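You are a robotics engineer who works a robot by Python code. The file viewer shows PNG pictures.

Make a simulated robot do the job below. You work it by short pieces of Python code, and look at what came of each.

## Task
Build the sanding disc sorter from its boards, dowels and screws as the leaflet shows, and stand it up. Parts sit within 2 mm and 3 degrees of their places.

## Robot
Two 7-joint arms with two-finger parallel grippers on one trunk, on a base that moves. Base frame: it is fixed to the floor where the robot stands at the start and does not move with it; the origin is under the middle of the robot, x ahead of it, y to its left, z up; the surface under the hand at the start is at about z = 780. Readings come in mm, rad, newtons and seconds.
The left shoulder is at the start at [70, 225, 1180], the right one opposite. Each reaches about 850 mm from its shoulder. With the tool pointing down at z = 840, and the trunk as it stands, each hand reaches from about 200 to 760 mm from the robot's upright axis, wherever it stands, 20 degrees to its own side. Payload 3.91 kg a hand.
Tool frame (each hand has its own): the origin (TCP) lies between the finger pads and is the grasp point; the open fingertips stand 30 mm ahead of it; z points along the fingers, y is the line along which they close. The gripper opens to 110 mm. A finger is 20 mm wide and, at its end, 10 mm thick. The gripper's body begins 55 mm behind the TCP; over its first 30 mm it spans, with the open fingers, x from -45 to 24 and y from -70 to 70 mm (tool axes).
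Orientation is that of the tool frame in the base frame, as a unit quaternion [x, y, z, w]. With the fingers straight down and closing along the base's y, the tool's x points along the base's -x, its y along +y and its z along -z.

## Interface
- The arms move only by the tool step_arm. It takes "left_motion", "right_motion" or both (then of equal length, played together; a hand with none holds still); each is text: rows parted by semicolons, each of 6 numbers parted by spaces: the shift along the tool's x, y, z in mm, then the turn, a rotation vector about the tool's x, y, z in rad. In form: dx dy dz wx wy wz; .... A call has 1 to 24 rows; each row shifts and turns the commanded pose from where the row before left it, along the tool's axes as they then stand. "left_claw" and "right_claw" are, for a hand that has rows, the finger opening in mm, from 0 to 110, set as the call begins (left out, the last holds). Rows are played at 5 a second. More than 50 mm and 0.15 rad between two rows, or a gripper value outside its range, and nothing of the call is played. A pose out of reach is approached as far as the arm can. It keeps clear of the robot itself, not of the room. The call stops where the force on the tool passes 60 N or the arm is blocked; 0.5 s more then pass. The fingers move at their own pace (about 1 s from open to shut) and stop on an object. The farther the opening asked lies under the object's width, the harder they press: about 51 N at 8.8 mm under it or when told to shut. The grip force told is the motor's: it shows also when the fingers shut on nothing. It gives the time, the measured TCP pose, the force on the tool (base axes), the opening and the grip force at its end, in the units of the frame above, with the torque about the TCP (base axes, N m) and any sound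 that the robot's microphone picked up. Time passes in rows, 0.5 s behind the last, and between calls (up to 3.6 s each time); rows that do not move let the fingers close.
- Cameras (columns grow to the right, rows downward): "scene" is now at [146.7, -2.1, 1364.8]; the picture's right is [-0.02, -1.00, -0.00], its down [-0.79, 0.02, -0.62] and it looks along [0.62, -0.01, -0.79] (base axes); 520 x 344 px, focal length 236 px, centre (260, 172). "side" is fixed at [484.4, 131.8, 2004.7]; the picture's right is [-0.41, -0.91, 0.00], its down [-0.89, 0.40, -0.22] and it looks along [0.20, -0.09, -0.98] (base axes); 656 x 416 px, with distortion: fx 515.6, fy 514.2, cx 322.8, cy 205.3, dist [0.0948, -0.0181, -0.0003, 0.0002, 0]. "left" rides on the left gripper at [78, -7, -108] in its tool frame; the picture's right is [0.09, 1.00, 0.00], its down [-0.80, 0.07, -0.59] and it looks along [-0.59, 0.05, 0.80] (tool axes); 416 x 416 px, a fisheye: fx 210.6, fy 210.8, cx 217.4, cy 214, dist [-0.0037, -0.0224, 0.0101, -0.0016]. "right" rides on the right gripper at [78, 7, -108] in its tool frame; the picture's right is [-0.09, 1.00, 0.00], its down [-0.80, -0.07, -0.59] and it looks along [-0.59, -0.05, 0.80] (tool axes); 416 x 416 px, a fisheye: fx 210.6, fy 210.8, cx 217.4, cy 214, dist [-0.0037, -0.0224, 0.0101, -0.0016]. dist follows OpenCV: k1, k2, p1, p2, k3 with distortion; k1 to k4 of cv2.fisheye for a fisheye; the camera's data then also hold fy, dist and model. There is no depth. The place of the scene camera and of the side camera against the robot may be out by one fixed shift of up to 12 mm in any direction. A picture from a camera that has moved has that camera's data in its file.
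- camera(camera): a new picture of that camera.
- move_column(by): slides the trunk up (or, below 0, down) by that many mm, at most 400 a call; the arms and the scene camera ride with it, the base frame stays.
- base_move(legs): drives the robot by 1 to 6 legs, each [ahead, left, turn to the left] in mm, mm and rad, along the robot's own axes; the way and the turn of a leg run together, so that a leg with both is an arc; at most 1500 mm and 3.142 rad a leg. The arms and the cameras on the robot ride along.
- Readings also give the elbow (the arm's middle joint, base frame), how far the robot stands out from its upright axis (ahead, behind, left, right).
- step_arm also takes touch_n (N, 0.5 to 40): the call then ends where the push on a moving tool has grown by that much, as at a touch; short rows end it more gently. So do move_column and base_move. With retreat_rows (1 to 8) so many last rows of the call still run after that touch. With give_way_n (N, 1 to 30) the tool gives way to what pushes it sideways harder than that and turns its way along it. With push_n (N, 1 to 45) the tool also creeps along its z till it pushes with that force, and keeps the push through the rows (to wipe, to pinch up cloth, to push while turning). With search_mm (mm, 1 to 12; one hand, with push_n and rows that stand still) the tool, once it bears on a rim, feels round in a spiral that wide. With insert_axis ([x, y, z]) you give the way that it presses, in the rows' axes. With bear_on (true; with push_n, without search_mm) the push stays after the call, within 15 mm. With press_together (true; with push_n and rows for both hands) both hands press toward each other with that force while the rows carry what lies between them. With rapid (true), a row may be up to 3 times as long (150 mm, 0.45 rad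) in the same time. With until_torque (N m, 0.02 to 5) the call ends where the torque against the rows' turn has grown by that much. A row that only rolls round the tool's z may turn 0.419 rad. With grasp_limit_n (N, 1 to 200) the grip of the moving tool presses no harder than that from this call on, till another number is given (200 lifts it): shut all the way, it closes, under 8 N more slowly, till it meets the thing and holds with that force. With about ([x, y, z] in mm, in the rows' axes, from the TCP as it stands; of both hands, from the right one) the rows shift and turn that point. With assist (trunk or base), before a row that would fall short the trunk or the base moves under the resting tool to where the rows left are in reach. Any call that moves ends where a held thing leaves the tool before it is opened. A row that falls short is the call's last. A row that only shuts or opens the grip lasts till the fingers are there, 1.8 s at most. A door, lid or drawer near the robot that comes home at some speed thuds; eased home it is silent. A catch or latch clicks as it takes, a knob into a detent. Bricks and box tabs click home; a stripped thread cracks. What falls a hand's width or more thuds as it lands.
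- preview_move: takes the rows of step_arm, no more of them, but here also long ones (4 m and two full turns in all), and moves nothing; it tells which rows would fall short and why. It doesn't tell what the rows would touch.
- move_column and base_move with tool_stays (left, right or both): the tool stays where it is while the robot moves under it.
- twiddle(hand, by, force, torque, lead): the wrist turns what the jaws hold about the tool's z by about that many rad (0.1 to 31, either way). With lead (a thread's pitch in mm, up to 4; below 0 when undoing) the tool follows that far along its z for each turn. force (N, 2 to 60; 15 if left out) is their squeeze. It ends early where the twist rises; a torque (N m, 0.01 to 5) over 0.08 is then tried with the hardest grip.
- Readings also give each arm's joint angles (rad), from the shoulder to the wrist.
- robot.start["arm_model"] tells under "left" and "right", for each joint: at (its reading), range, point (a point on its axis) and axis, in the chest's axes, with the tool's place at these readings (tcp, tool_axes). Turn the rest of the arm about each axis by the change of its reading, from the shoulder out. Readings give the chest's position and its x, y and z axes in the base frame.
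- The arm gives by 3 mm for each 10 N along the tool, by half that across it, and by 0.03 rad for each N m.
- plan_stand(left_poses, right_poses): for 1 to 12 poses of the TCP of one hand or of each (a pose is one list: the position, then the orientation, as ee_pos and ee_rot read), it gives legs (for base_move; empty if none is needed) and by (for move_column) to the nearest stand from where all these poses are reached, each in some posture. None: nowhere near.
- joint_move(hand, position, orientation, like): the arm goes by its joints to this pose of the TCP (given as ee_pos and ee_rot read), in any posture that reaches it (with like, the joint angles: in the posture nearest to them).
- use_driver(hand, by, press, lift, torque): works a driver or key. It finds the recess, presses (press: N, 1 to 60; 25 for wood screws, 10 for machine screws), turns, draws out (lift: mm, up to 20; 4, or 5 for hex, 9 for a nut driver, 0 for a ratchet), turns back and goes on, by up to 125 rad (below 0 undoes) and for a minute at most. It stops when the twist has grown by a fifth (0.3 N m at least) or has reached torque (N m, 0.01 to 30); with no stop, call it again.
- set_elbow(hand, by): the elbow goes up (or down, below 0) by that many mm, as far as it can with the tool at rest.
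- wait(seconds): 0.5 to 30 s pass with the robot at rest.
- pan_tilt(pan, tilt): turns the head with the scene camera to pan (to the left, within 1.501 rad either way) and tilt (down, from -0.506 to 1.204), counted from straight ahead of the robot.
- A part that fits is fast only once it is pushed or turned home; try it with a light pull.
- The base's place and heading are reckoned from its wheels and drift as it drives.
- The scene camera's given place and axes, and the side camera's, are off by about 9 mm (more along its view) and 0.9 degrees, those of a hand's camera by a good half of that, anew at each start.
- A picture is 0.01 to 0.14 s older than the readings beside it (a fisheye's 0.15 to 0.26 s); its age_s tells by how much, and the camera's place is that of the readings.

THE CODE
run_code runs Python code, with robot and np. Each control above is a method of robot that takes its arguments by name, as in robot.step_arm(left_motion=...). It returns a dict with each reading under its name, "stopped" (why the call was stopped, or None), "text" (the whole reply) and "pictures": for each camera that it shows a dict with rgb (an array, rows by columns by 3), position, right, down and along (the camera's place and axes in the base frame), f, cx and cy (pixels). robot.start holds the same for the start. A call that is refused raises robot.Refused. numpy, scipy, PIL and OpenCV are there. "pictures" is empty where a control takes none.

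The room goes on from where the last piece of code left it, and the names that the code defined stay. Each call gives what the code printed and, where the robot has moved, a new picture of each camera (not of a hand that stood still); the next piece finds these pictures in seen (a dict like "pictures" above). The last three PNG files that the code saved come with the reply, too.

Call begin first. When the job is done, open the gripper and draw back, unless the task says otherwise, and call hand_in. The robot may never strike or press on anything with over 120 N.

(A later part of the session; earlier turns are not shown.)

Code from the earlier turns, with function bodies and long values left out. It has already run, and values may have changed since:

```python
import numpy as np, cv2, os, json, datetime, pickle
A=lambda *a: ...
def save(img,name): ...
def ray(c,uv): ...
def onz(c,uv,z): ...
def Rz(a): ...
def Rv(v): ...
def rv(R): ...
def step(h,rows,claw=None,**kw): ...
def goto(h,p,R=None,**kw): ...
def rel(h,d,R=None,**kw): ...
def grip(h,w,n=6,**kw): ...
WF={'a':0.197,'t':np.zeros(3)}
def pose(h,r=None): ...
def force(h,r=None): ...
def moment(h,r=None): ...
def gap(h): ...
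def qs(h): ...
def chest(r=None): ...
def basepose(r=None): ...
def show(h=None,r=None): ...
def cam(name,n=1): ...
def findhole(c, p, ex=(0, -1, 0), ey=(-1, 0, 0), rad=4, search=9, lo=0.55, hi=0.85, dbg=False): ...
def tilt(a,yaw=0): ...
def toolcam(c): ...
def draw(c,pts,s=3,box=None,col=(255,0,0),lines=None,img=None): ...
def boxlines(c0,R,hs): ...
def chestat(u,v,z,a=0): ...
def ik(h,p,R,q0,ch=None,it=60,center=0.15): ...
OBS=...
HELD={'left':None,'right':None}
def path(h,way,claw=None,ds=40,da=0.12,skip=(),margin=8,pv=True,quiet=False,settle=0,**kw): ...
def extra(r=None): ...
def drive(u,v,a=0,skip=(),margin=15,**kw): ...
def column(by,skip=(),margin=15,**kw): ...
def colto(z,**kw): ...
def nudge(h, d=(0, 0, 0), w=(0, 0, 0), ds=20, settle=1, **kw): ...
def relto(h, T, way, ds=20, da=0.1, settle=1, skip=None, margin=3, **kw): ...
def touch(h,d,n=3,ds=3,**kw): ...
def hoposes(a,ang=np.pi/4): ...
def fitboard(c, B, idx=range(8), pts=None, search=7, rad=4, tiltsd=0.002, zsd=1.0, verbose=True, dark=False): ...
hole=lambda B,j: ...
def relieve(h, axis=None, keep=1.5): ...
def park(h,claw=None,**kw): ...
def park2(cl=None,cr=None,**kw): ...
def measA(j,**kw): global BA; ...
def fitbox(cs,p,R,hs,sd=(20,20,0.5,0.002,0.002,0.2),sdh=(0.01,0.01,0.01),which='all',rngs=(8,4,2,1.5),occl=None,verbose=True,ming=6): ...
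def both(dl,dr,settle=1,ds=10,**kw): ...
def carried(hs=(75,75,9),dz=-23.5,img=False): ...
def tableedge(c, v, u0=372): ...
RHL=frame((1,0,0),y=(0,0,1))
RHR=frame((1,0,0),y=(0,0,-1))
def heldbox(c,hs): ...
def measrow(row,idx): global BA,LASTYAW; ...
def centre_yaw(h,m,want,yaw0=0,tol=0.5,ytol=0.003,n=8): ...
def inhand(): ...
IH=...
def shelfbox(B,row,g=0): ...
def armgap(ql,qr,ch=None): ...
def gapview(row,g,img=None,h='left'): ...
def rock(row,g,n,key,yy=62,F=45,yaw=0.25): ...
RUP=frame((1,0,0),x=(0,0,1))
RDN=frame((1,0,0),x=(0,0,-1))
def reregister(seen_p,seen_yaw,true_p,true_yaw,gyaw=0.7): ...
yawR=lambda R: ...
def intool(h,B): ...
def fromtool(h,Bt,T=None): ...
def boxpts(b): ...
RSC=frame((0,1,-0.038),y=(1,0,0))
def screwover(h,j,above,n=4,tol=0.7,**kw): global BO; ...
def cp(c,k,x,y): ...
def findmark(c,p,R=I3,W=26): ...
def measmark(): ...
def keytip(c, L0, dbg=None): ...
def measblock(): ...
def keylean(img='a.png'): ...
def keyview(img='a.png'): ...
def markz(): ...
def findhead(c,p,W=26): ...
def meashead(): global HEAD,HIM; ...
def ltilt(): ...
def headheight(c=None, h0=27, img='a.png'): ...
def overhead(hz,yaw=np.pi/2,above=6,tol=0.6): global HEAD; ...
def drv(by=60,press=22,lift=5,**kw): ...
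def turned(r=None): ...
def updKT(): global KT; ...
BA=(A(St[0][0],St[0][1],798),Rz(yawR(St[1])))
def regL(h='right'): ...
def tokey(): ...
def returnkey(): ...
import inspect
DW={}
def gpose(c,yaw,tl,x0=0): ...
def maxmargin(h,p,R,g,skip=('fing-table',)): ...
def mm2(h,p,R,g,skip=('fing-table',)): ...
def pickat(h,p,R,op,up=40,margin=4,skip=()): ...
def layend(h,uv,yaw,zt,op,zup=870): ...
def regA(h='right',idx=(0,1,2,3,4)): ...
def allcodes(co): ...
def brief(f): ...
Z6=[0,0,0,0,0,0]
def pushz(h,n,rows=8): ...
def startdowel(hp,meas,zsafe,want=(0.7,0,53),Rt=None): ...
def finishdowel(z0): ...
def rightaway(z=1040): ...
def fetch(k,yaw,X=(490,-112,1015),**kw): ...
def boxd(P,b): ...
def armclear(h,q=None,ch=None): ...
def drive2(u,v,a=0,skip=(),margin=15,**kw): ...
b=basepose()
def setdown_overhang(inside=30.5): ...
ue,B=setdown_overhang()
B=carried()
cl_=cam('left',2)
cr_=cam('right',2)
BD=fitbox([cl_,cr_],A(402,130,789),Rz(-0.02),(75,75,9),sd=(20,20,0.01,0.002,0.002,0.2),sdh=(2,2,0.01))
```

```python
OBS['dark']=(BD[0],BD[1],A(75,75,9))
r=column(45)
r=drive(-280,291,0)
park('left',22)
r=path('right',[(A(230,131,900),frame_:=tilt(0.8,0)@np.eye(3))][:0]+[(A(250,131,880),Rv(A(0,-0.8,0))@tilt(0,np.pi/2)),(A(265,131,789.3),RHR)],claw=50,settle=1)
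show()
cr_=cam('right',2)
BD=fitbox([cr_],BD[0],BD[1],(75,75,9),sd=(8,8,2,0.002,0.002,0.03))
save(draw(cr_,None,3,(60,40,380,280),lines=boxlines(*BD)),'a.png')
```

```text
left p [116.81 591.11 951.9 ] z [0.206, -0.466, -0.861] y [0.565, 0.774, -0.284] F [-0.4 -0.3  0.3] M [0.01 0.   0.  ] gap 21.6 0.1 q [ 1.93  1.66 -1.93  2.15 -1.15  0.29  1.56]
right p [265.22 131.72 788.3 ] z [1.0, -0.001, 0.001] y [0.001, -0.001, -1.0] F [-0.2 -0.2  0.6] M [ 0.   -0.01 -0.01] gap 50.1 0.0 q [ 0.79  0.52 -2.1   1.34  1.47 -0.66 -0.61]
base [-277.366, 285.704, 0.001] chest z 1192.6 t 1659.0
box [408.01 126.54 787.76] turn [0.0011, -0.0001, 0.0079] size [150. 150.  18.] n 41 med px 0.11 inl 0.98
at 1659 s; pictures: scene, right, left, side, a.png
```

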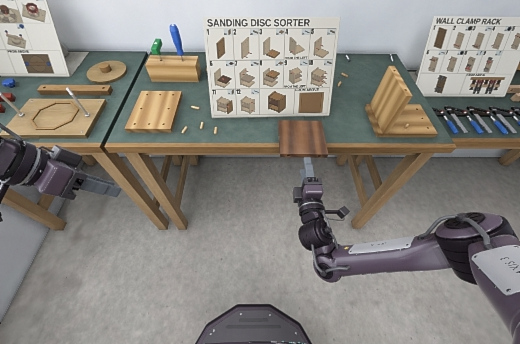

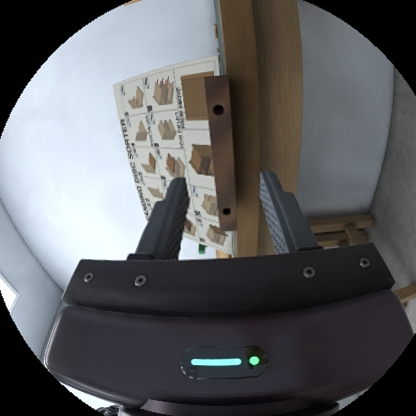

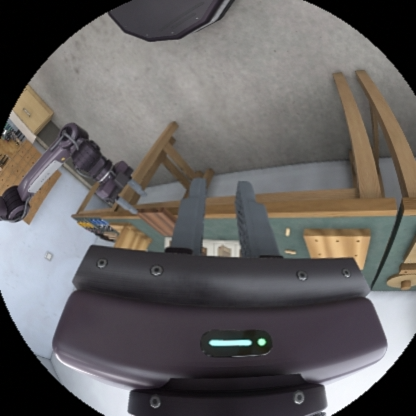

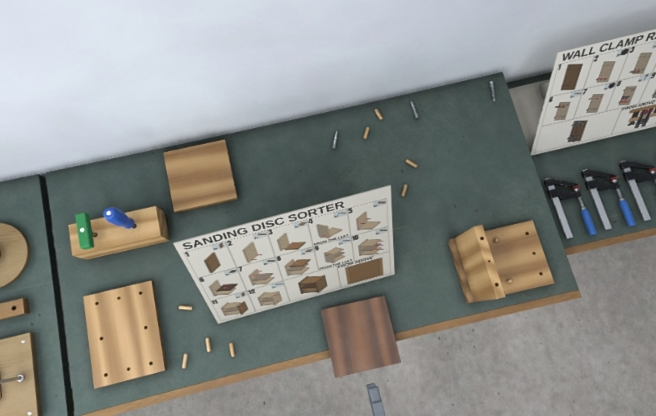

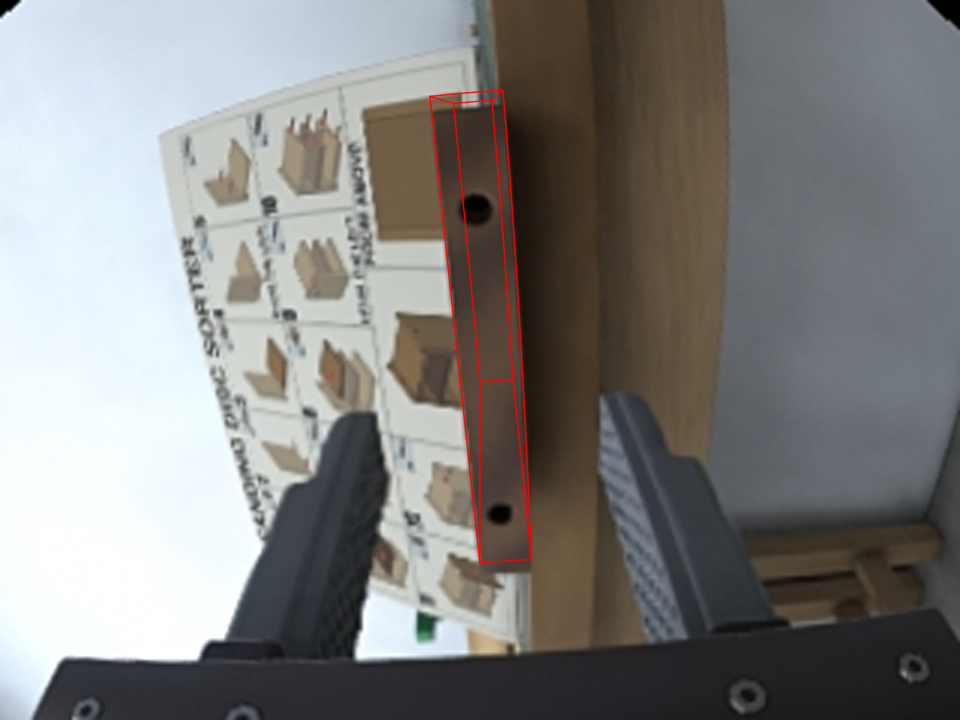

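```python
brief(findhole); brief(onz); brief(fitboard)
def darkcentroid(c,uv,rad=7):
    g=c['rgb'].astype(float).mean(2); x0,y0=int(round(uv[0])),int(round(uv[1]))
    w=g[y0-rad:y0+rad+1,x0-rad:x0+rad+1]; yy,xx=np.mgrid[y0-rad:y0+rad+1,x0-rad:x0+rad+1]
    m=(xx-uv[0])**2+(yy-uv[1])**2<=rad**2
    hi=np.percentile(w[m],75); lo=w[m].min(); wt=np.clip((hi-w)/(hi-lo)-0.3,0,0.4)*m
    return A((wt*xx).sum()/wt.sum(),(wt*yy).sum()/wt.sum())
h1=darkcentroid(cr_,(218.2,109.2),8); h2=darkcentroid(cr_,(226,211),6); print(h1,h2)
```

```text
findhole : A ex () =>ex; A ey () =>ey; 5 =>s; A p () =>p; 2 search, rad + 5 + * =>W; planeview c, p ex, ey W, W s () astype np float32 () =>im, im; (Ellipsis, 0) 0.6 * im (Ellipsis, 1) 0.4 * + =>g; g shape 0 =>n; np mgrid None n None n =>yy, xx; xx, s / W 2 / - =>X; yy, s / W 2 / - =>Y; int rad 3 + s * () =>k; np mgrid k k 1 + k k 1 + =>ky; =>kx; np hypot kx ky () s / =>kr; kr rad 0.8 * < np sum kr rad 0.8 * < () / -1.0 * kr rad 1 + > kr rad 3 + < & np sum kr rad 1 + > kr rad 3 + < & () / + =>K; cv2 filter2D g -1 K astype np float32 () () =>sc; -1000000000.0 sc np hypot X Y () search > np unravel_index np argmax sc () sc shape () =>j; =>i; X j i Y j i =>y; =>x; range 4 () =>it; np hypot X x - Y y - () =>rr; rr rad 2 + > rr rad 3.6 + < & =>ring; np stack np ones ring sum () () X ring x - Y ring y - 1 () =>M; np linalg lstsq M g ring None ('rcond',) () 0 =>co; co 0 co 1 X x - * + co 2 Y y - * + =>bg; np std g ring bg ring - () max co 0 1 () / =>rough; np clip hi, g np maximum bg 1 () / - hi, lo - / 0 1 () rr rad 2 + < * =>w; w sum () 1 bool(<) None w X * sum () w sum () / =>x; w Y * sum () w sum () / =>y; np sqrt w sum () np pi / () s / =>r; p, ex x * + ey y * + =>q; im ring mean 0 () =>col; dict q proj c q () r rough col ('p', 'uv', 'r', 'rough',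 'col') () None
onz : ray c, uv () =>d, z; c 'position' 2 - d (Ellipsis, 2) / =>t; c 'position' d, t (Ellipsis, None) * + None
fitboard : pts HL3 pts =>pts; B =>p0, R0; range 2 () =>it; =>obs; idx =>j; p0, R0 pts j @ + =>q; proj c q () =>uv; c 'name' ('left', 'right') uv 1 245 bool(>) uv 1 6 bool(<) np hypot uv 0 217 - uv 1 214 - () 222 bool(>) findhole c q, R0 None None 0 R0 None None 1 rad, it 0 bool(==) search 2.5 ('rad', 'search') () =>f; f f 'rough' 0.07 bool(<) rad 1.1 - f 'r' bool(<) rad 1 + bool(<) f 'col' 0 f 'col' 2 1.15 * bool(>) obs append j f 'uv' () len obs () 2 bool(<) Unsafe 'holes not found' () obs o =>o; o 0 =>o; =>J; np array obs o =>o; o 1 =>o; () =>UV; B J UV c pts tiltsd zsd <code object res at 0x7f7d4aa87130, file "<string>", line 16> =>res; least_squares res np zeros 6 () (1, 1, 1, 0.01, 0.01, 0.01) 'soft_l1' 2 ('x_scale', 'loss', 'f_scale') () =>s; B 0 B 1 s x None 3 @ + =>p0; B 1 Rv s x 3 None () @ =>R0; s fun None -3 0.08 * =>e; verbose print 'board' p0 'yaw' round float np arctan2 R0 (1, 0) R0 (0, 0) () () 4 () 'normal' R0 None None 2 round 4 () tolist () 'holes' J 'px' e std () round 2 () () p0, R0 None =>o; =>o;
[218.04 109.51] [226.11 210.9 ]
at 1659 s; pictures: none, as the robot has not moved
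```

```python
def onu(c,uv,u):
    d=ray(c,uv); return c['position']+d*((u-c['position'][0])/d[0])
for u in (326,328,330,332,334):
    a,b=onu(cr_,h1,u),onu(cr_,h2,u); print(u,a.round(1),b.round(1),round(np.linalg.norm(a-b),2),((a+b)/2).round(1), onu(cr_,(60+467/3,40+107/3),u).round(1),onu(cr_,(60+506/3,40+571/3),u).round(1))
```

```text
326 [326.   82.9 788. ] [326.  176.3 788.4] 93.39 [326.  129.6 788.2] [326.   56.5 787.4] [326.  200.8 787.3]
328 [328.   83.2 788. ] [328.  177.7 788.4] 94.55 [328.  130.5 788.2] [328.   56.5 787.5] [328.  202.5 787.4]
330 [330.   83.5 788.1] [330.  179.2 788.5] 95.7 [330.  131.3 788.3] [330.   56.4 787.5] [330.  204.3 787.4]
332 [332.   83.8 788.1] [332.  180.6 788.5] 96.86 [332.  132.2 788.3] [332.   56.4 787.5] [332.  206.1 787.4]
334 [334.   84.1 788.1] [334.  182.1 788.6] 98.02 [334.  133.1 788.4] [334.   56.4 787.6] [334.  207.8 787.5]
at 1659 s; pictures: none, as the robot has not moved
```

```python
OBS.pop('dark')
r=relto('right',cr_['T'],[(A(315,131.3,788.5),RHR)],skip=('fing-table',),margin=2)
t=touch('right',(339-pose('right')[0][0],0,0),n=3); print(t,pose('right')[0],force('right'))
grip('right',0,n=7); print(gap('right'),force('right'),moment('right'))
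nudge('right',(0,0,25),ds=5); print(gap('right'),force('right'),moment('right'))
HELD['right']=heldbox((0,0,66),(75,9,75))
show()
```

```text
False [339.45 131.27 788.5 ] [-0.31  0.44 -0.6 ]
17.4 [ 0.36 -0.23 -0.5 ] [-0.01  0.04  0.06]
17.4 [-0.01 -0.41 -3.4 ] [-0.03  0.18  0.02]
left p [116.93 591.03 952.1 ] z [0.206, -0.466, -0.861] y [0.565, 0.774, -0.284] F [0.1 0.2 1. ] M [ 0.   -0.01  0.03] gap 21.6 0.1 q [ 1.93  1.67 -1.93  2.15 -1.15  0.29  1.56]
right p [338.22 130.38 813.9 ] z [1.0, -0.003, 0.005] y [0.005, -0.002, -1.0] F [-0.  -0.4 -3.4] M [-0.03  0.18  0.02] gap 17.4 51.1 q [ 0.79  0.53 -1.85  1.27  1.18 -0.57 -0.53]
base [-277.366, 285.704, 0.001] chest z 1192.2 t 1666.0
at 1666 s; pictures: scene, right, side
```

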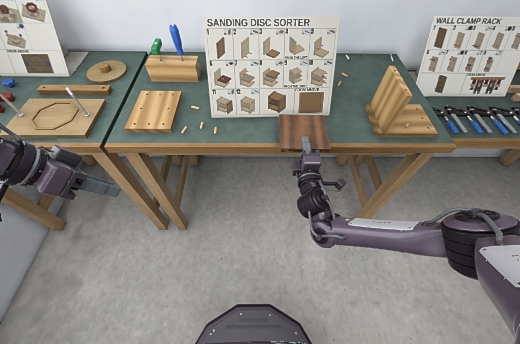

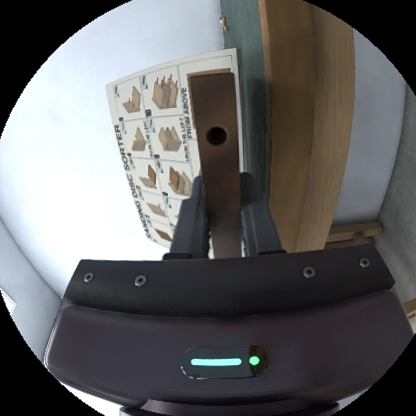

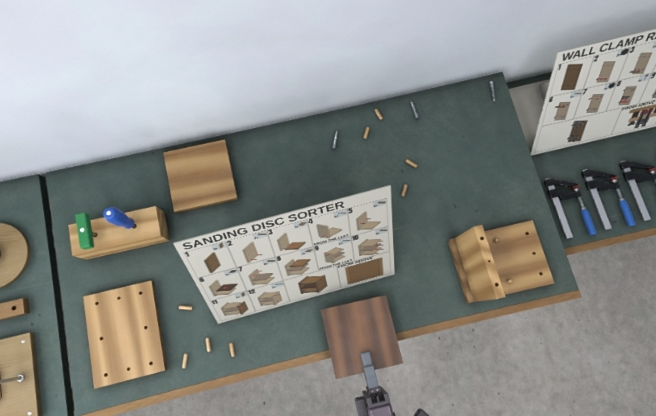

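```python
r=column(200)
r=path('right',[(A(290,125,1060),Rv(A(0,-0.8,0))@tilt(0,np.pi/2)),(A(230,100,1090),tilt(0,np.pi/2)),(A(200,80,1120),tilt(0,0.0))],da=0.1)
print(gap('right'),qs('right').round(2))
r=drive(20,-40,0)
IH=(A(0,0,66),np.eye(3),A(75,9,75))
t=toolcam(cam('right',3))
IH=fitbox([t],IH[0],IH[1],(75,9,75),sd=(3,0.5,4,0.01,0.02,0.01),rngs=(8,5,3,2,1.5))
save(draw(t,None,4,(120,40,330,280),lines=boxlines(*IH)),'a.png')
show()
```

```text
17.4 [ 1.9   0.76 -2.02  1.81 -1.31  0.18  2.58]
box [ 0.02  0.03 64.65] turn [0.0009, 0.0042, 0.003] size [150.  18. 150.] n 14 med px 0.15 inl 0.86
left p [ 416.17  262.21 1150.7 ] z [0.204, -0.465, -0.861] y [0.564, 0.775, -0.285] F [-0.   0.5 -0.3] M [-0.01 -0.01  0.03] gap 21.6 0.1 q [ 1.93  1.67 -1.93  2.15 -1.16  0.29  1.56]
right p [ 500.52 -250.31 1121.3 ] z [-0.004, 0.004, -1.0] y [-0.01, 1.0, 0.004] F [-0.2 -0.2 -2.5] M [ 0.   -0.01  0.  ] gap 17.4 50.7 q [ 1.9   0.77 -2.02  1.81 -1.31  0.18  2.58]
base [20.492, -40.154, 0.001] chest z 1389.4 t 1679.8
at 1680 s; pictures: scene, right, left, side, a.png
```

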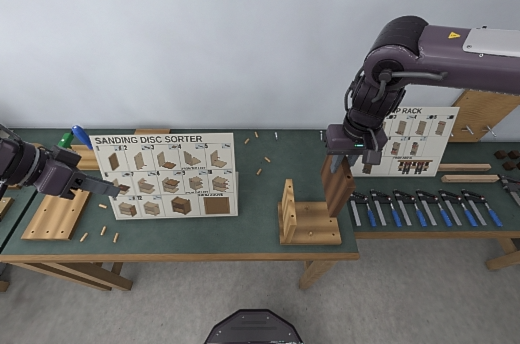

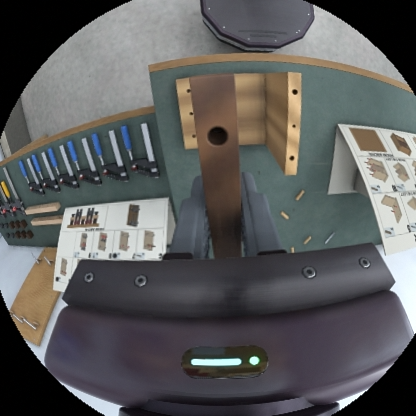

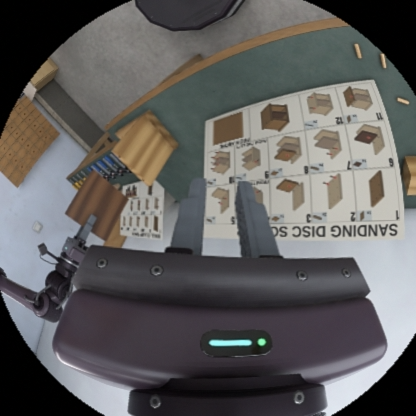

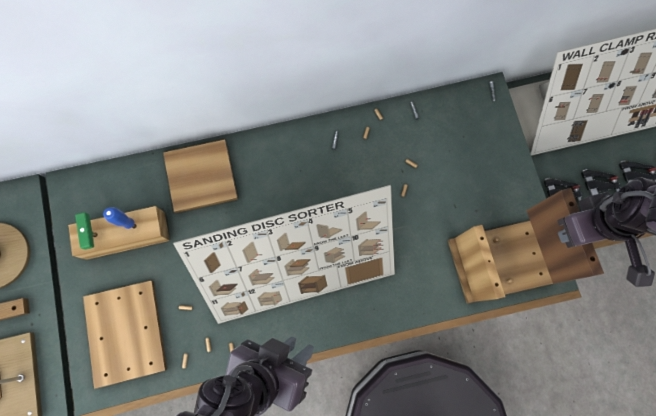

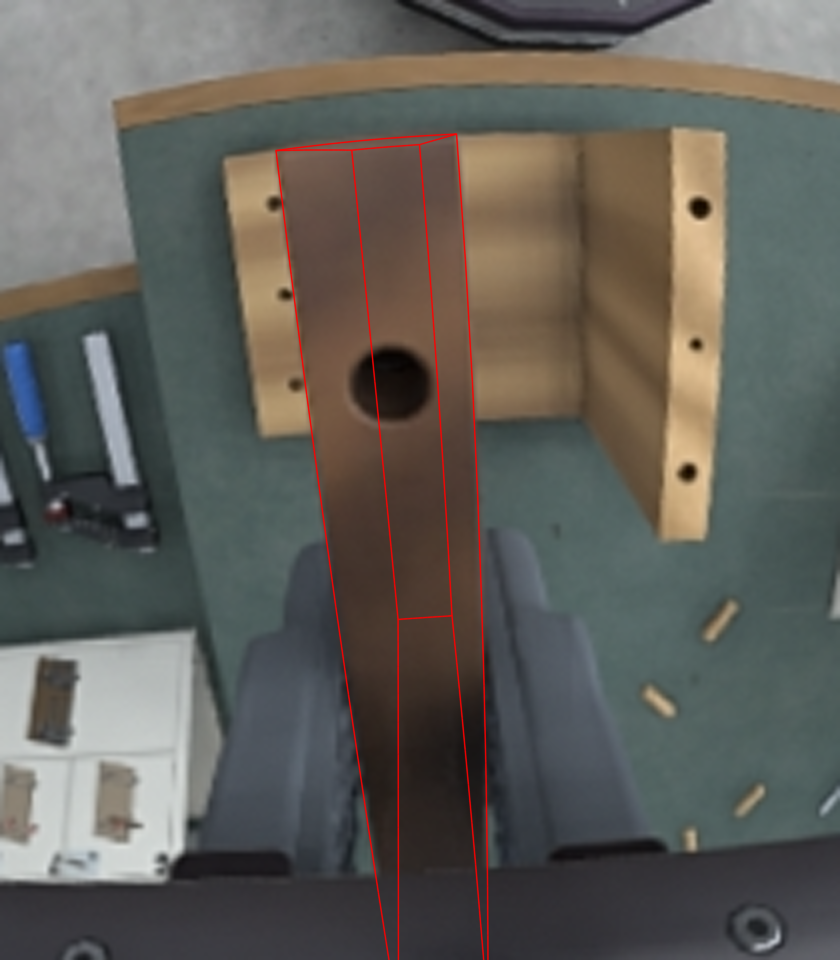

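```python
RA=hoposes('left')[0]
r=rel('right',(0,20,0))
r=path('left',[(A(495,-80,1130),RA)],claw=100,settle=2)
cl_=cam('left',3); cr_=cam('right',3)
Bw=fromtool('right',IH,cr_['T']) if 'T' in inspect.signature(fromtool).parameters else None
Bw=fitbox([cl_],Bw[0],Bw[1],(75,9,75),sd=(4,1,4,0.003,0.03,0.003),sdh=(1,0.01,1),rngs=(8,5,3,2,1.5))
T=cr_['T']; print('in tool',T[1].T@(Bw[0]-T[0]),rv(T[1].T@Bw[1]).round(4))
save(draw(cl_,None,3,(60,20,380,280),lines=boxlines(*Bw)),'a.png')
tc=toolcam(cr_); hh=darkcentroid(tc,(217.6,136),14); print(hh,onz(tc,hh,IH[0][2]-75))
```

```text
box [ 498.23 -230.44 1052.12] turn [-0.0261, 0.004, -0.0007] size [149.86  18.   158.49] n 96 med px 0.21 inl 0.96
in tool [ 0.48  0.07 69.  ] [-0.03  0.01  0.  ]
[217.56 135.45] [ 47.76   0.59 -10.35]
at 1684 s; pictures: scene, right, left, side, a.png
```

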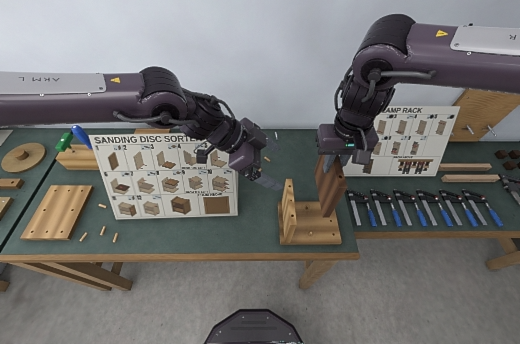

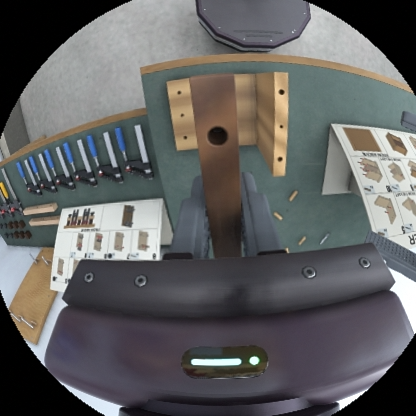

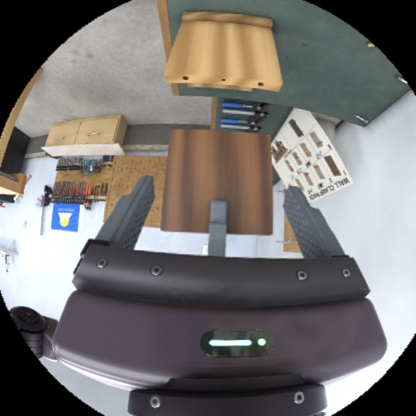

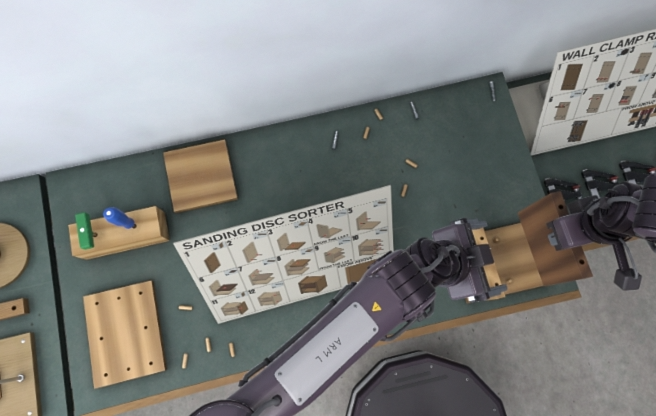

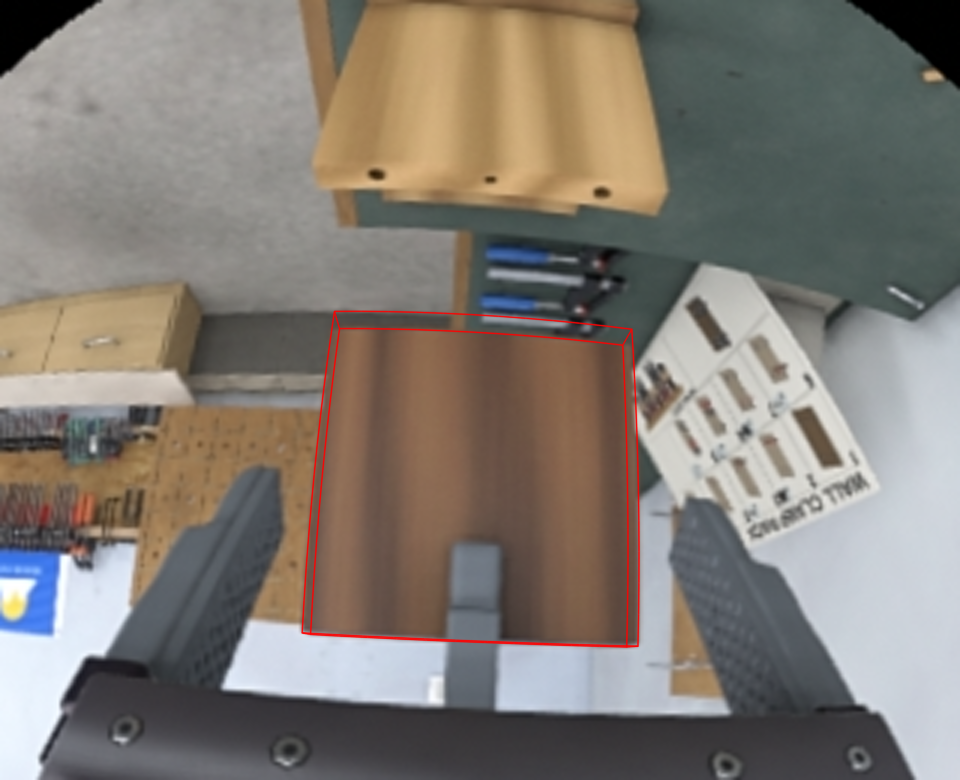

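```python
def facefit(cl_,T,IHt,side=1):
    Bw=fromtool('right',IHt,T)
    F=fitbox([cl_],Bw[0]+Bw[1][:,1]*9*side,Bw[1],(75,0.01,75),sd=(4,1.5,4,0.003,0.03,0.003),sdh=(1,0.001,1),rngs=(6,4,3,2,1.5))
    c0=T[1].T@(F[0]-F[1][:,1]*9*side-T[0]); Rr=T[1].T@F[1]
    print('in tool',c0.round(2).tolist(),rv(Rr).round(4).tolist(),'foot',(c0+Rr@A(0,0,75)).round(2).tolist(),'top',(c0-Rr@A(0,0,75)).round(2).tolist())
    return F,(c0,Rr)
F,IHl=facefit(cl_,T,IH)
save(draw(cl_,None,3,(60,20,380,280),lines=boxlines(*F)),'a.png')
```

```text
box [ 498.07 -221.47 1051.89] turn [-0.0001, 0.0044, -0.0007] size [149.57   0.02 160.16] n 96 med px 0.15 inl 0.95
in tool [0.58, 0.04, 69.26] [0.0008, 0.0086, 0.0023] foot [1.22, -0.02, 144.26] top [-0.07, 0.1, -5.74]
at 1684 s; pictures: a.png
```

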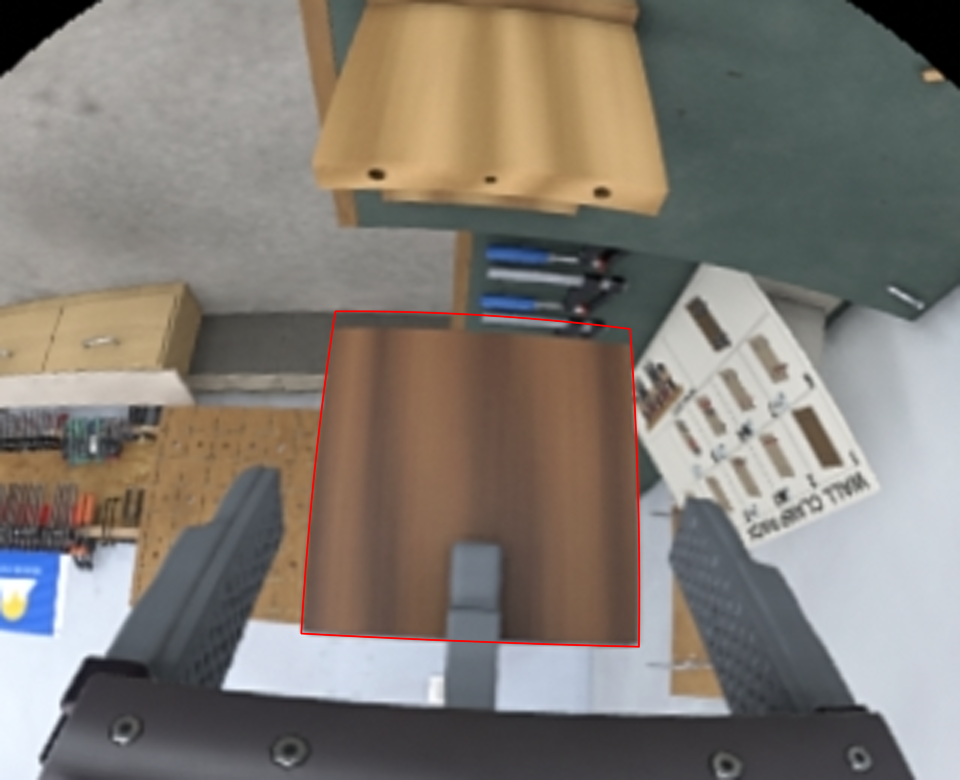

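```python
def facefit(cl_,T,IHt,side=1,rngs=(3,2,1.5)):
    Bw=fromtool('right',IHt,T)
    F=fitbox([cl_],Bw[0]+Bw[1][:,1]*9*side,Bw[1],(75,0.01,75),sd=(4,1.5,2,0.003,0.03,0.003),sdh=(0.3,0.001,0.3),rngs=rngs)
    c0=T[1].T@(F[0]-F[1][:,1]*9*side-T[0]); Rr=T[1].T@F[1]
    print('in tool',c0.round(2).tolist(),rv(Rr).round(4).tolist(),'foot',(c0+Rr@A(0,0,75)).round(2).tolist(),'top',(c0-Rr@A(0,0,75)).round(2).tolist())
    return F,(c0,Rr)
F,IHl=facefit(cl_,T,IH)
r=path('left',[(A(470,40,1140),RA)],claw=22)
B=fitboard(cr_,BA,idx=[0,1,2],search=14)
reregister(B[0],yawR(B[1]),BA[0],yawR(BA[1]),0.5)
```

```text
box [ 498.16 -221.59 1056.82] turn [-0.0004, 0.0042, -0.0005] size [149.7    0.02 150.27] n 96 med px 0.13 inl 0.94
in tool [0.52, -0.07, 64.34] [0.0005, 0.0084, 0.0025] foot [1.15, -0.1, 139.33] top [-0.11, -0.03, -10.66]
board [ 492.15 -228.1   796.67] yaw 1.5697 normal [0.0016, -0.0007, 1.0] holes [0, 1, 2] px 0.07
frame shift [-1.15  4.26  0.  ] 0.0039
at 1686 s; pictures: scene, left, side
```

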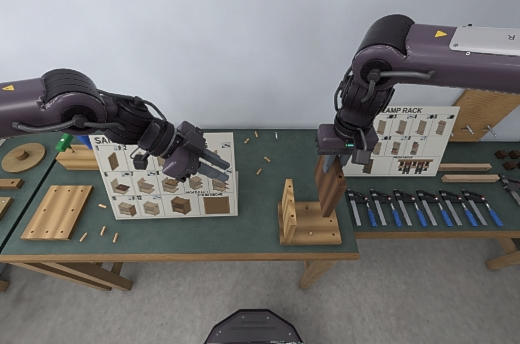

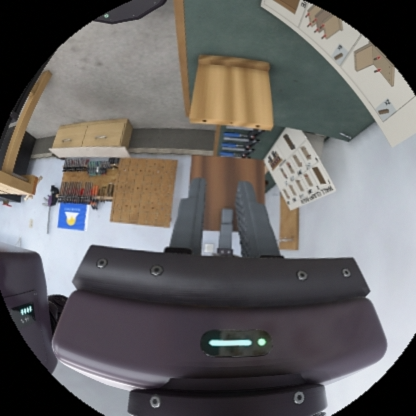

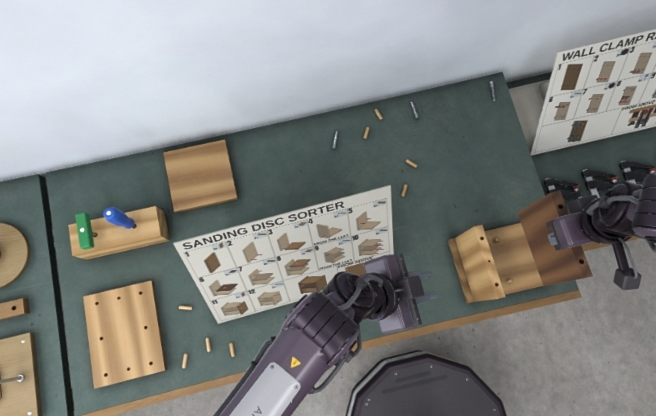

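```python
HELD['right']=heldbox((0.5,0,64.5),(75,9,75))
yawA=yawR(BA[1])-np.pi/2
r=goto('right',A(BA[0][0],BA[0][1],1120),tilt(0,yawA))
r=column(-110)
r=goto('right',A(BA[0][0]+1,BA[0][1],798+168),tilt(0,yawA),settle=1)
e=centre_yaw('right',measrow(0,[0,1,2]),(1.1,0,165.5),yaw0=0.002)
show()
```

```text
[  2.49   0.15 167.42] [-0.0062, 0.005, 0.0] -0.0023
   [ -0.19  -0.68 166.33] [0.0026, -0.0047, 0.0] -0.0014
   [  1.02  -0.83 165.16] [0.002, 0.0038, -0.0] -0.0012
   [  1.19   1.04 165.45] [-0.0069, 0.0021, 0.0] 0.0012
   [  1.41  -0.25 165.49] [0.0015, 0.0012, -0.0] -0.0017
left p [ 466.74   44.24 1030.7 ] z [0.001, -0.707, -0.707] y [1.0, 0.005, -0.004] F [ 0.1  0.5 -0.4] M [ 0.   -0.02 -0.01] gap 22.5 0.2 q [ 1.79  0.99 -2.03  1.99 -0.58  0.41  1.12]
right p [ 492.32 -224.37  963.5 ] z [-0.0, 0.002, -1.0] y [-0.004, 1.0, 0.002] F [ 0.5  0.6 -2.5] M [0.01 0.01 0.01] gap 17.4 50.8 q [ 1.81  0.7  -2.06  1.8  -1.2   0.11  2.64]
base [18.587, -37.643, 0.005] chest z 1279.9 t 1692.9
at 1693 s; pictures: scene, right, left, side
```

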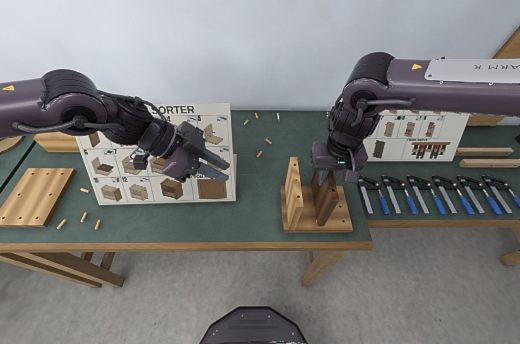

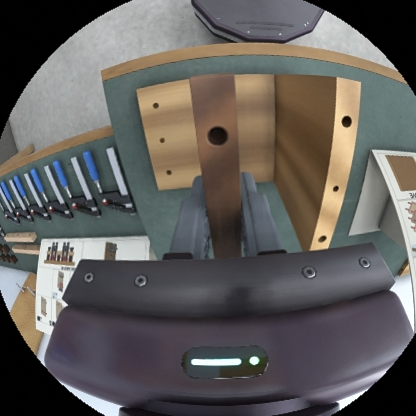

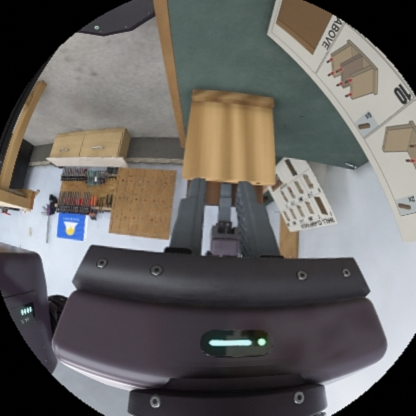

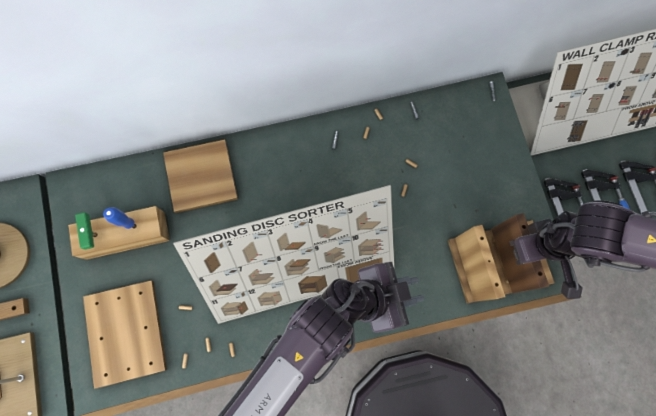

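```python
def footgap(foot=139.5): return pose('right')[0][2]-foot-798
t=touch('right',(0,0,-14),n=6,ds=1.5); print(t,'gap',round(footgap(),1),force('right').round(1),moment('right').round(2))
if footgap()<16.8:
    z,F=pushz('right',15); print('gap',round(footgap(),1),F.round(1),moment('right').round(2))
    relieve('right')
```

```text
True gap 13.6 [-1.5 -0.9 -0.8] [-0.03 -0.22  0.07]
gap 10.8 [-2.8 -0.  12.3] [-0.11 -0.07  0.03]
at 1700 s; pictures: scene, right, side
```

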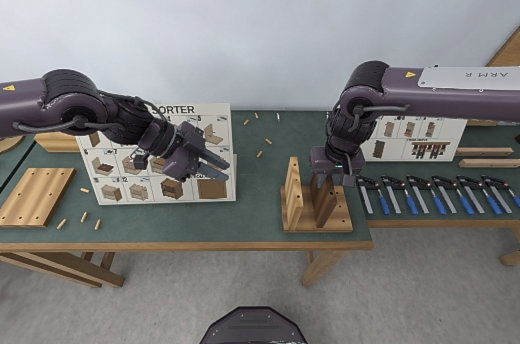

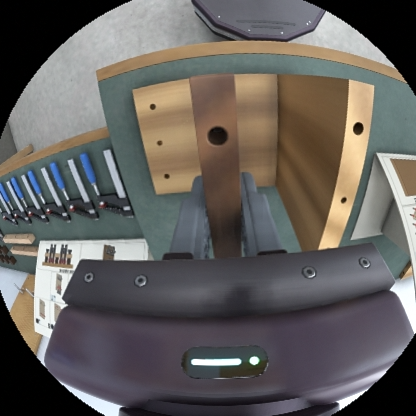

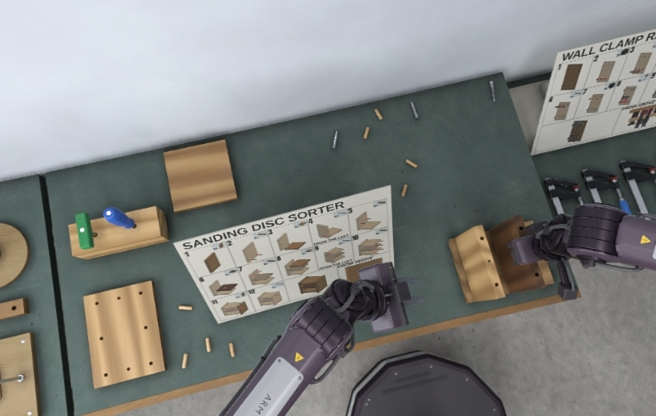

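```python
for n in (30,45):
    z,F=pushz('right',n,10); print(n,'gap',round(footgap(),1),F.round(1),moment('right').round(2))
relieve('right'); print('gap',round(footgap(),1),force('right').round(1))
grip('right',40); HELD['right']=None
nudge('right',(0,0,55)); grip('right',0,n=5)
OBS['sh2']=shelfbox(BA,0,5)
def topz(row,y,yaw=0.25,zg=10,skip=()):
    top=BA[0]+BA[1]@A(row,y,150)
    sk=tuple('fing-'+k for k in ('sh1','sh2','sh3','sideB'))+tuple(skip)
    path('right',[(top+A(0,0,30+zg+5),tilt(0,yaw))],skip=sk,ds=30,settle=1)
    t=touch('right',(0,0,-zg-9),n=4,ds=1.5); z=pose('right')[0][2]-30
    return z if t else np.nan
Z1=[]
for y in (62,-62):
    Z1.append(topz(78,y,zg=3)); nudge('right',(0,0,20))
print('shelf 1 top',np.round(Z1,1))
for y in (-62,62):
    print(y,round(topz(0,y),1)); nudge('right',(0,0,14))
```

```text
30 gap 8.2 [-5.9 -3.6 27.5] [-0.17  0.01  0.  ]
45 gap 6.5 [-7.8 -5.7 43. ] [-0.19  0.05  0.06]
gap 5.8 [ 4.7 -1.1  1.3]
shelf 1 top [  nan 947.5]
-62 954.3
62 954.2
at 1728 s; pictures: scene, right, side
```

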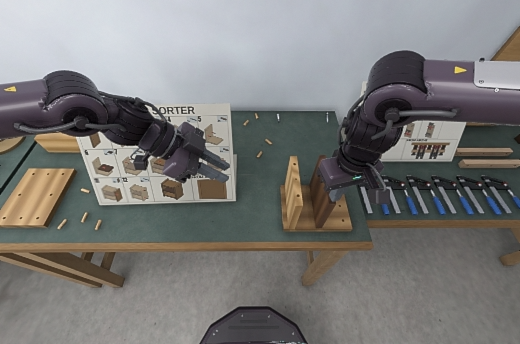

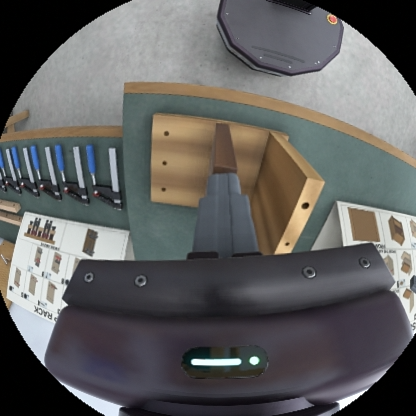

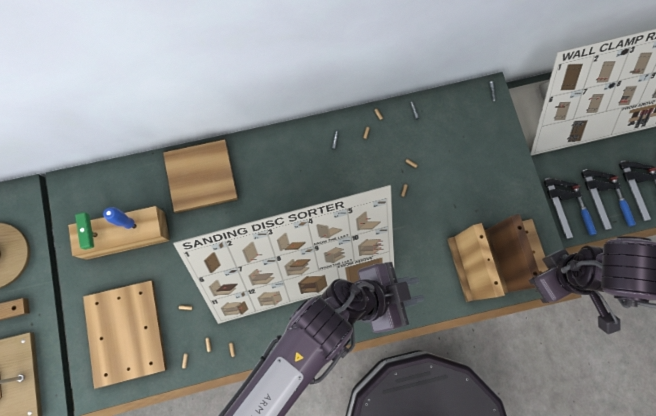

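```python
def rock2(row,n,ztop,yy=62,F=45,yaw=0.25,first=1,ref=947.6):
    sk=tuple('fing-'+k for k in ('sh1','sh2','sh3','sideB'))
    for k in range(n):
        y=yy*first*(-1)**k
        top=BA[0]+BA[1]@A(row,y,0); top[2]=ztop
        path('right',[(top+A(0,0,30+8),tilt(0,yaw))],skip=sk,ds=30,settle=1,margin=4)
        t=touch('right',(0,0,-17),n=4,ds=2.5); za=pose('right')[0][2]-30
        step('right',[Z6]*12,push_n=F); Fz=force('right').round(0); zb=pose('right')[0][2]-30
        print(y,t,'before',round(za-ref,1),'under load',round(zb-ref,1),Fz); extra()
        relieve('right'); nudge('right',(0,0,12)); ztop=max(zb,ref)+1
    return ztop
zt=rock2(0,8,954.3)
```

```text
62 True before 8.1 under load 5.8 [-9. -4. 45.]
-62 True before 5.4 under load 4.3 [-3. -5. 45.]
62 True before 5.5 under load 5.0 [-11.  -4.  46.]
-62 True before 5.3 under load 2.9 [-1. -5. 45.]
62 True before 4.3 under load 2.4 [-8. -5. 46.]
-62 True before 4.3 under load 1.3 [-2. -4. 46.]
62 True before 2.2 under load 0.9 [-8. -5. 46.]
-62 True before 2.5 under load 0.6 [-3. -6. 44.]
at 1801 s; pictures: scene, right, side
```

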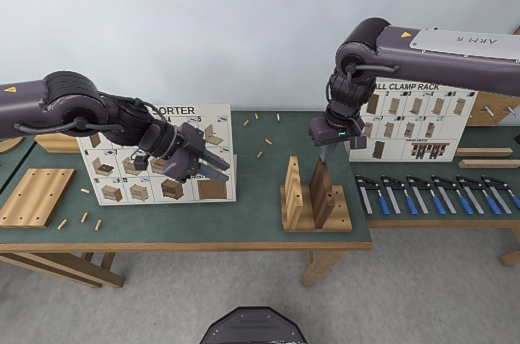

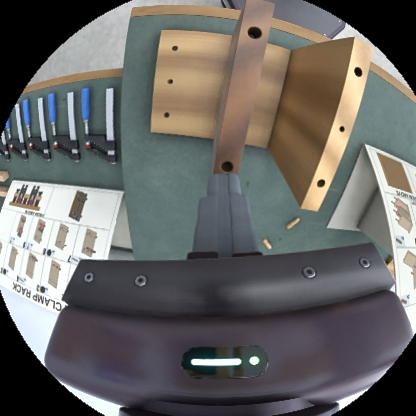

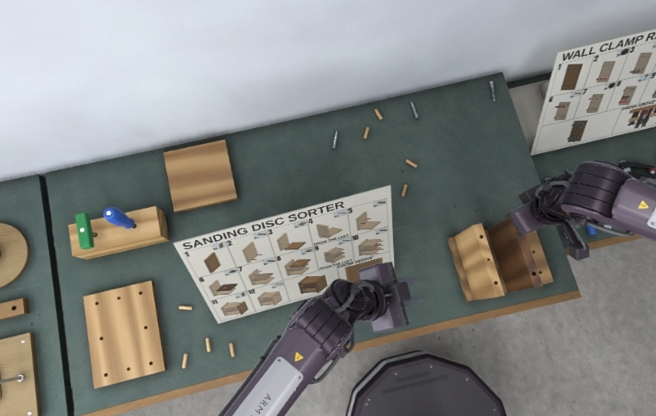

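```python
zt=rock2(0,6,zt)
OBS['sh2']=shelfbox(BA,0,0)
for y in (62,-62):
    o=[]
    for row in (0,78):
        o.append(topz(row,y,zg=4)); nudge('right',(0,0,16))
    print(y,np.round(o,2))
```

```text
62 True before 2.0 under load 0.7 [-9. -4. 44.]
-62 True before 0.7 under load 0.2 [-3. -6. 46.]
62 True before 0.0 under load 0.0 [-8. -5. 45.]
-62 True before -0.3 under load -0.3 [-5. -5. 44.]
62 True before 0.2 under load -1.1 [-6. -5. 44.]
-62 True before -0.4 under load -0.6 [-5. -6. 46.]
62 [947.4   nan]
-62 [  nan 946.9]
at 1875 s; pictures: scene, right, side
```

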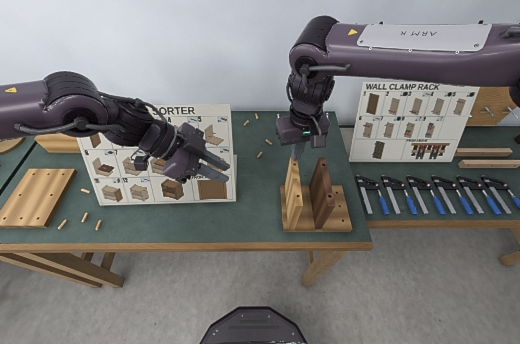

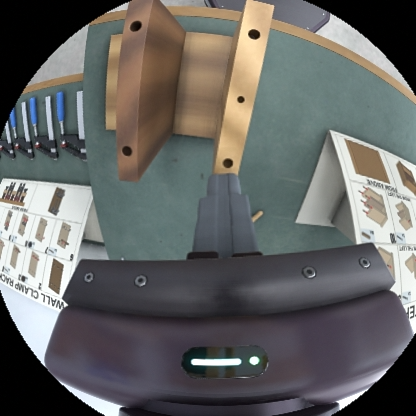

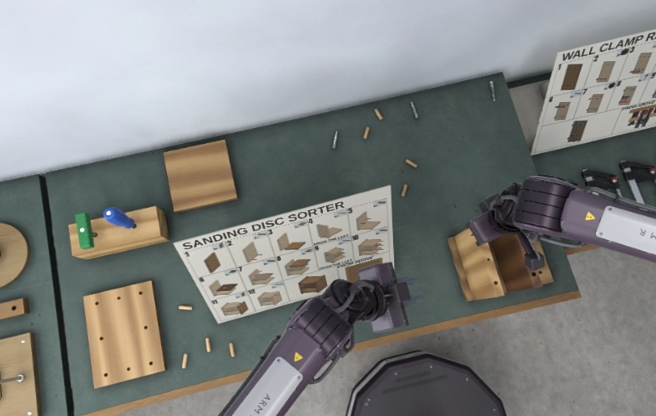

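```python
r=rel('right',(0,0,90))
r=path('right',[(A(440,-330,1090),tilt(0.3,0.9))],claw=26)
for k,yaw in (('j',-0.55),('i',-2.38),('i',0.76),('h',-0.52)):
    R=tilt(0,yaw); p=DW[k]['p']+R[:,0]*14+A(0,0,27)
    print(k,yaw,mm2('left',p,R,22))
    for b in ((100,-150,0),(110,-250,0),(200,-20,0),(280,-20,0)):
        for cz in (1250,):
            ch=chestat(b[0],b[1],cz,b[2]); q,e,m=ik('left',p,R,A(1.7,0.5,-2.1,1.3,-1.1,0.2,1.0+(yaw+1.57)),ch)
            print('   ',b,cz,round(e,1),round(m,2),armclear('left',q,ch),q.round(2))
```

```text
j -0.55 (-2.4, 'body-leafback')
    (100, -150, 0) 1250 0.0 0.28 (17, 'leaf', [462.0, 83.0, 1179.0]) [ 1.35  0.09 -1.89  0.69 -1.19  0.11  1.68]
    (110, -250, 0) 1250 0.0 0.31 (18, 'leaf', [459.0, 68.0, 1188.0]) [ 1.37  0.38 -1.87  0.92 -1.16  0.07  1.61]
    (200, -20, 0) 1250 0.0 0.26 (-1, 'leaf', [561.0, 182.0, 1179.0]) [ 1.34 -0.01 -1.87  1.05 -1.21 -0.05  2.11]
    (280, -20, 0) 1250 0.0 0.26 (2, 'leaf', [642.0, 213.0, 1177.0]) [ 1.34  0.09 -1.88  1.42 -1.21 -0.17  2.35]
i -2.38 (30, '')
    (100, -150, 0) 1250 82.9 0.0 (60, 'leaf', [434.0, -23.0, 1145.0]) [ 1.24 -0.3  -2.57  0.05 -0.95  0.91  0.06]
    (110, -250, 0) 1250 33.7 0.0 (79, 'leaf', [457.0, -77.0, 1147.0]) [ 1.26 -0.14 -2.57  0.1  -0.93  0.87 -0.09]
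    (200, -20, 0) 1250 11.2 0.0 (24, 'leaf', [537.0, 78.0, 1196.0]) [ 1.43 -0.4  -2.57  0.53 -0.83  0.67  0.47]
    (280, -20, 0) 1250 0.0 0.26 (34, 'leaf', [636.0, 144.0, 1180.0]) [ 1.35 -0.14 -1.91  0.9  -1.2   0.01  0.28]
i 0.76 (30, '')
    (100, -150, 0) 1250 122.6 0.0 (59, 'sh1', [416.0, -46.0, 1127.0]) [ 1.16 -0.38 -2.57  0.03 -1.07  0.81  3.  ]
    (110, -250, 0) 1250 6.9 0.0 (92, 'sh1', [451.0, -92.0, 1138.0]) [ 1.23 -0.19 -2.57  0.04 -1.    0.84  3.  ]
    (200, -20, 0) 1250 0.0 0.09 (-43, 'leaf', [496.0, 104.0, 1080.0]) [ 0.85 -0.31 -0.46  0.53 -0.8  -1.35  2.08]
    (280, -20, 0) 1250 1.6 0.0 (-37, 'leaf', [584.0, 135.0, 1076.0]) [ 0.89 -0.18 -0.94  0.78 -1.47 -0.97  3.  ]
h -0.52 (30, '')
    (100, -150, 0) 1250 182.4 0.0 (0, 'leaf', [451.0, 24.0, 1157.0]) [ 1.3  -0.14 -2.57  0.1  -0.68  1.04  2.05]
    (110, -250, 0) 1250 154.0 0.0 (21, 'leaf', [465.0, -37.0, 1155.0]) [ 1.3  -0.01 -2.57  0.11 -0.68  1.02  1.89]
    (200, -20, 0) 1250 74.5 0.0 (-4, 'leaf', [526.0, 87.0, 1147.0]) [ 1.24 -0.37 -2.57  0.06 -0.98  0.87  1.96]
    (280, -20, 0) 1250 0.0 0.26 (38, 'wall', [637.0, 157.0, 1174.0]) [ 1.33 -0.1  -1.88  0.59 -1.21  0.1   1.79]
at 1879 s; pictures: scene, right, side
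```

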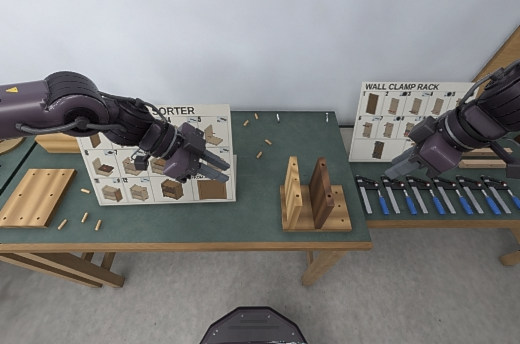

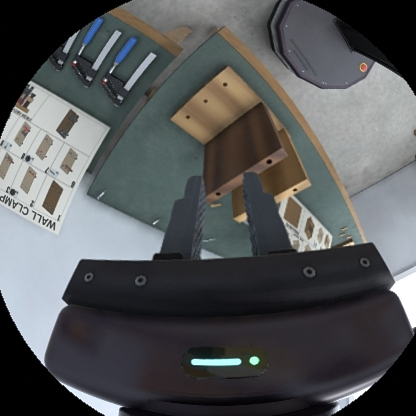

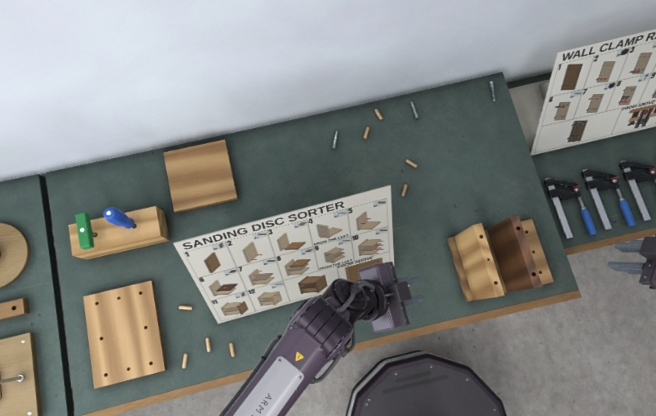

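```python
print(hole(BA,0),hole(BA,2))
def finishdowel(z0):
    for n,rows in ((12,8),(17,5)):
        z,F=pushz('right',n,rows); print(' push',n,'tip depth',round(46-(z-z0),1),F.round(1))
        if 46-(z-z0)>9: break
    relieve('right'); grip('right',22,n=4)
    nudge('right',(0,0,z0+30+28-pose('right')[0][2])); grip('right',0,n=4)
    t=touch('right',(0,0,-15),n=4,ds=2); print(' top',t,round(pose('right')[0][2]-30-z0,1))
    z,F=pushz('right',35,12); relieve('right'); print(' after push',round(pose('right')[0][2]-30-z0,1),F.round(1),force('right').round(1))
    nudge('right',(0,0,6))
    t=touch('right',(0,0,-13),n=3,ds=1.5); hgt=pose('right')[0][2]-30-z0; print(' stands',t,round(hgt,1),'top z',round(hgt+z0,1))
    nudge('right',(0,0,30))
    return hgt
r=colto(1305)
im=fetch('c',0.0,X=(490,-58,1015)); save(im,'a.png')
z0,d=startdowel(hole(BA,0),measA(0,idx=[0,1,2]),1040)
```

```text
[ 539.24 -302.11  798.16] [ 443.24 -302.44  798.31]
rod at [437.59 420.62 784.  ] yaw 0.01 len 32.5 wid 9.3
touch True 0.2
gap 6.1 6.1 51.2
takeover err [ 0.04  1.22 -1.21] gapB 6.2 F [ 0.61 -2.63  1.2 ] [-0.48  1.63  1.9 ]
gapB 6.2
centred 1 [ 0.15  0.13 53.38] [0.002, -0.002, -1.0]
touch True entered 3.9 F [-0.6  0.4 -1.8] mouth z 798.1
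at 1914 s; pictures: scene, right, left, side, a.png
```

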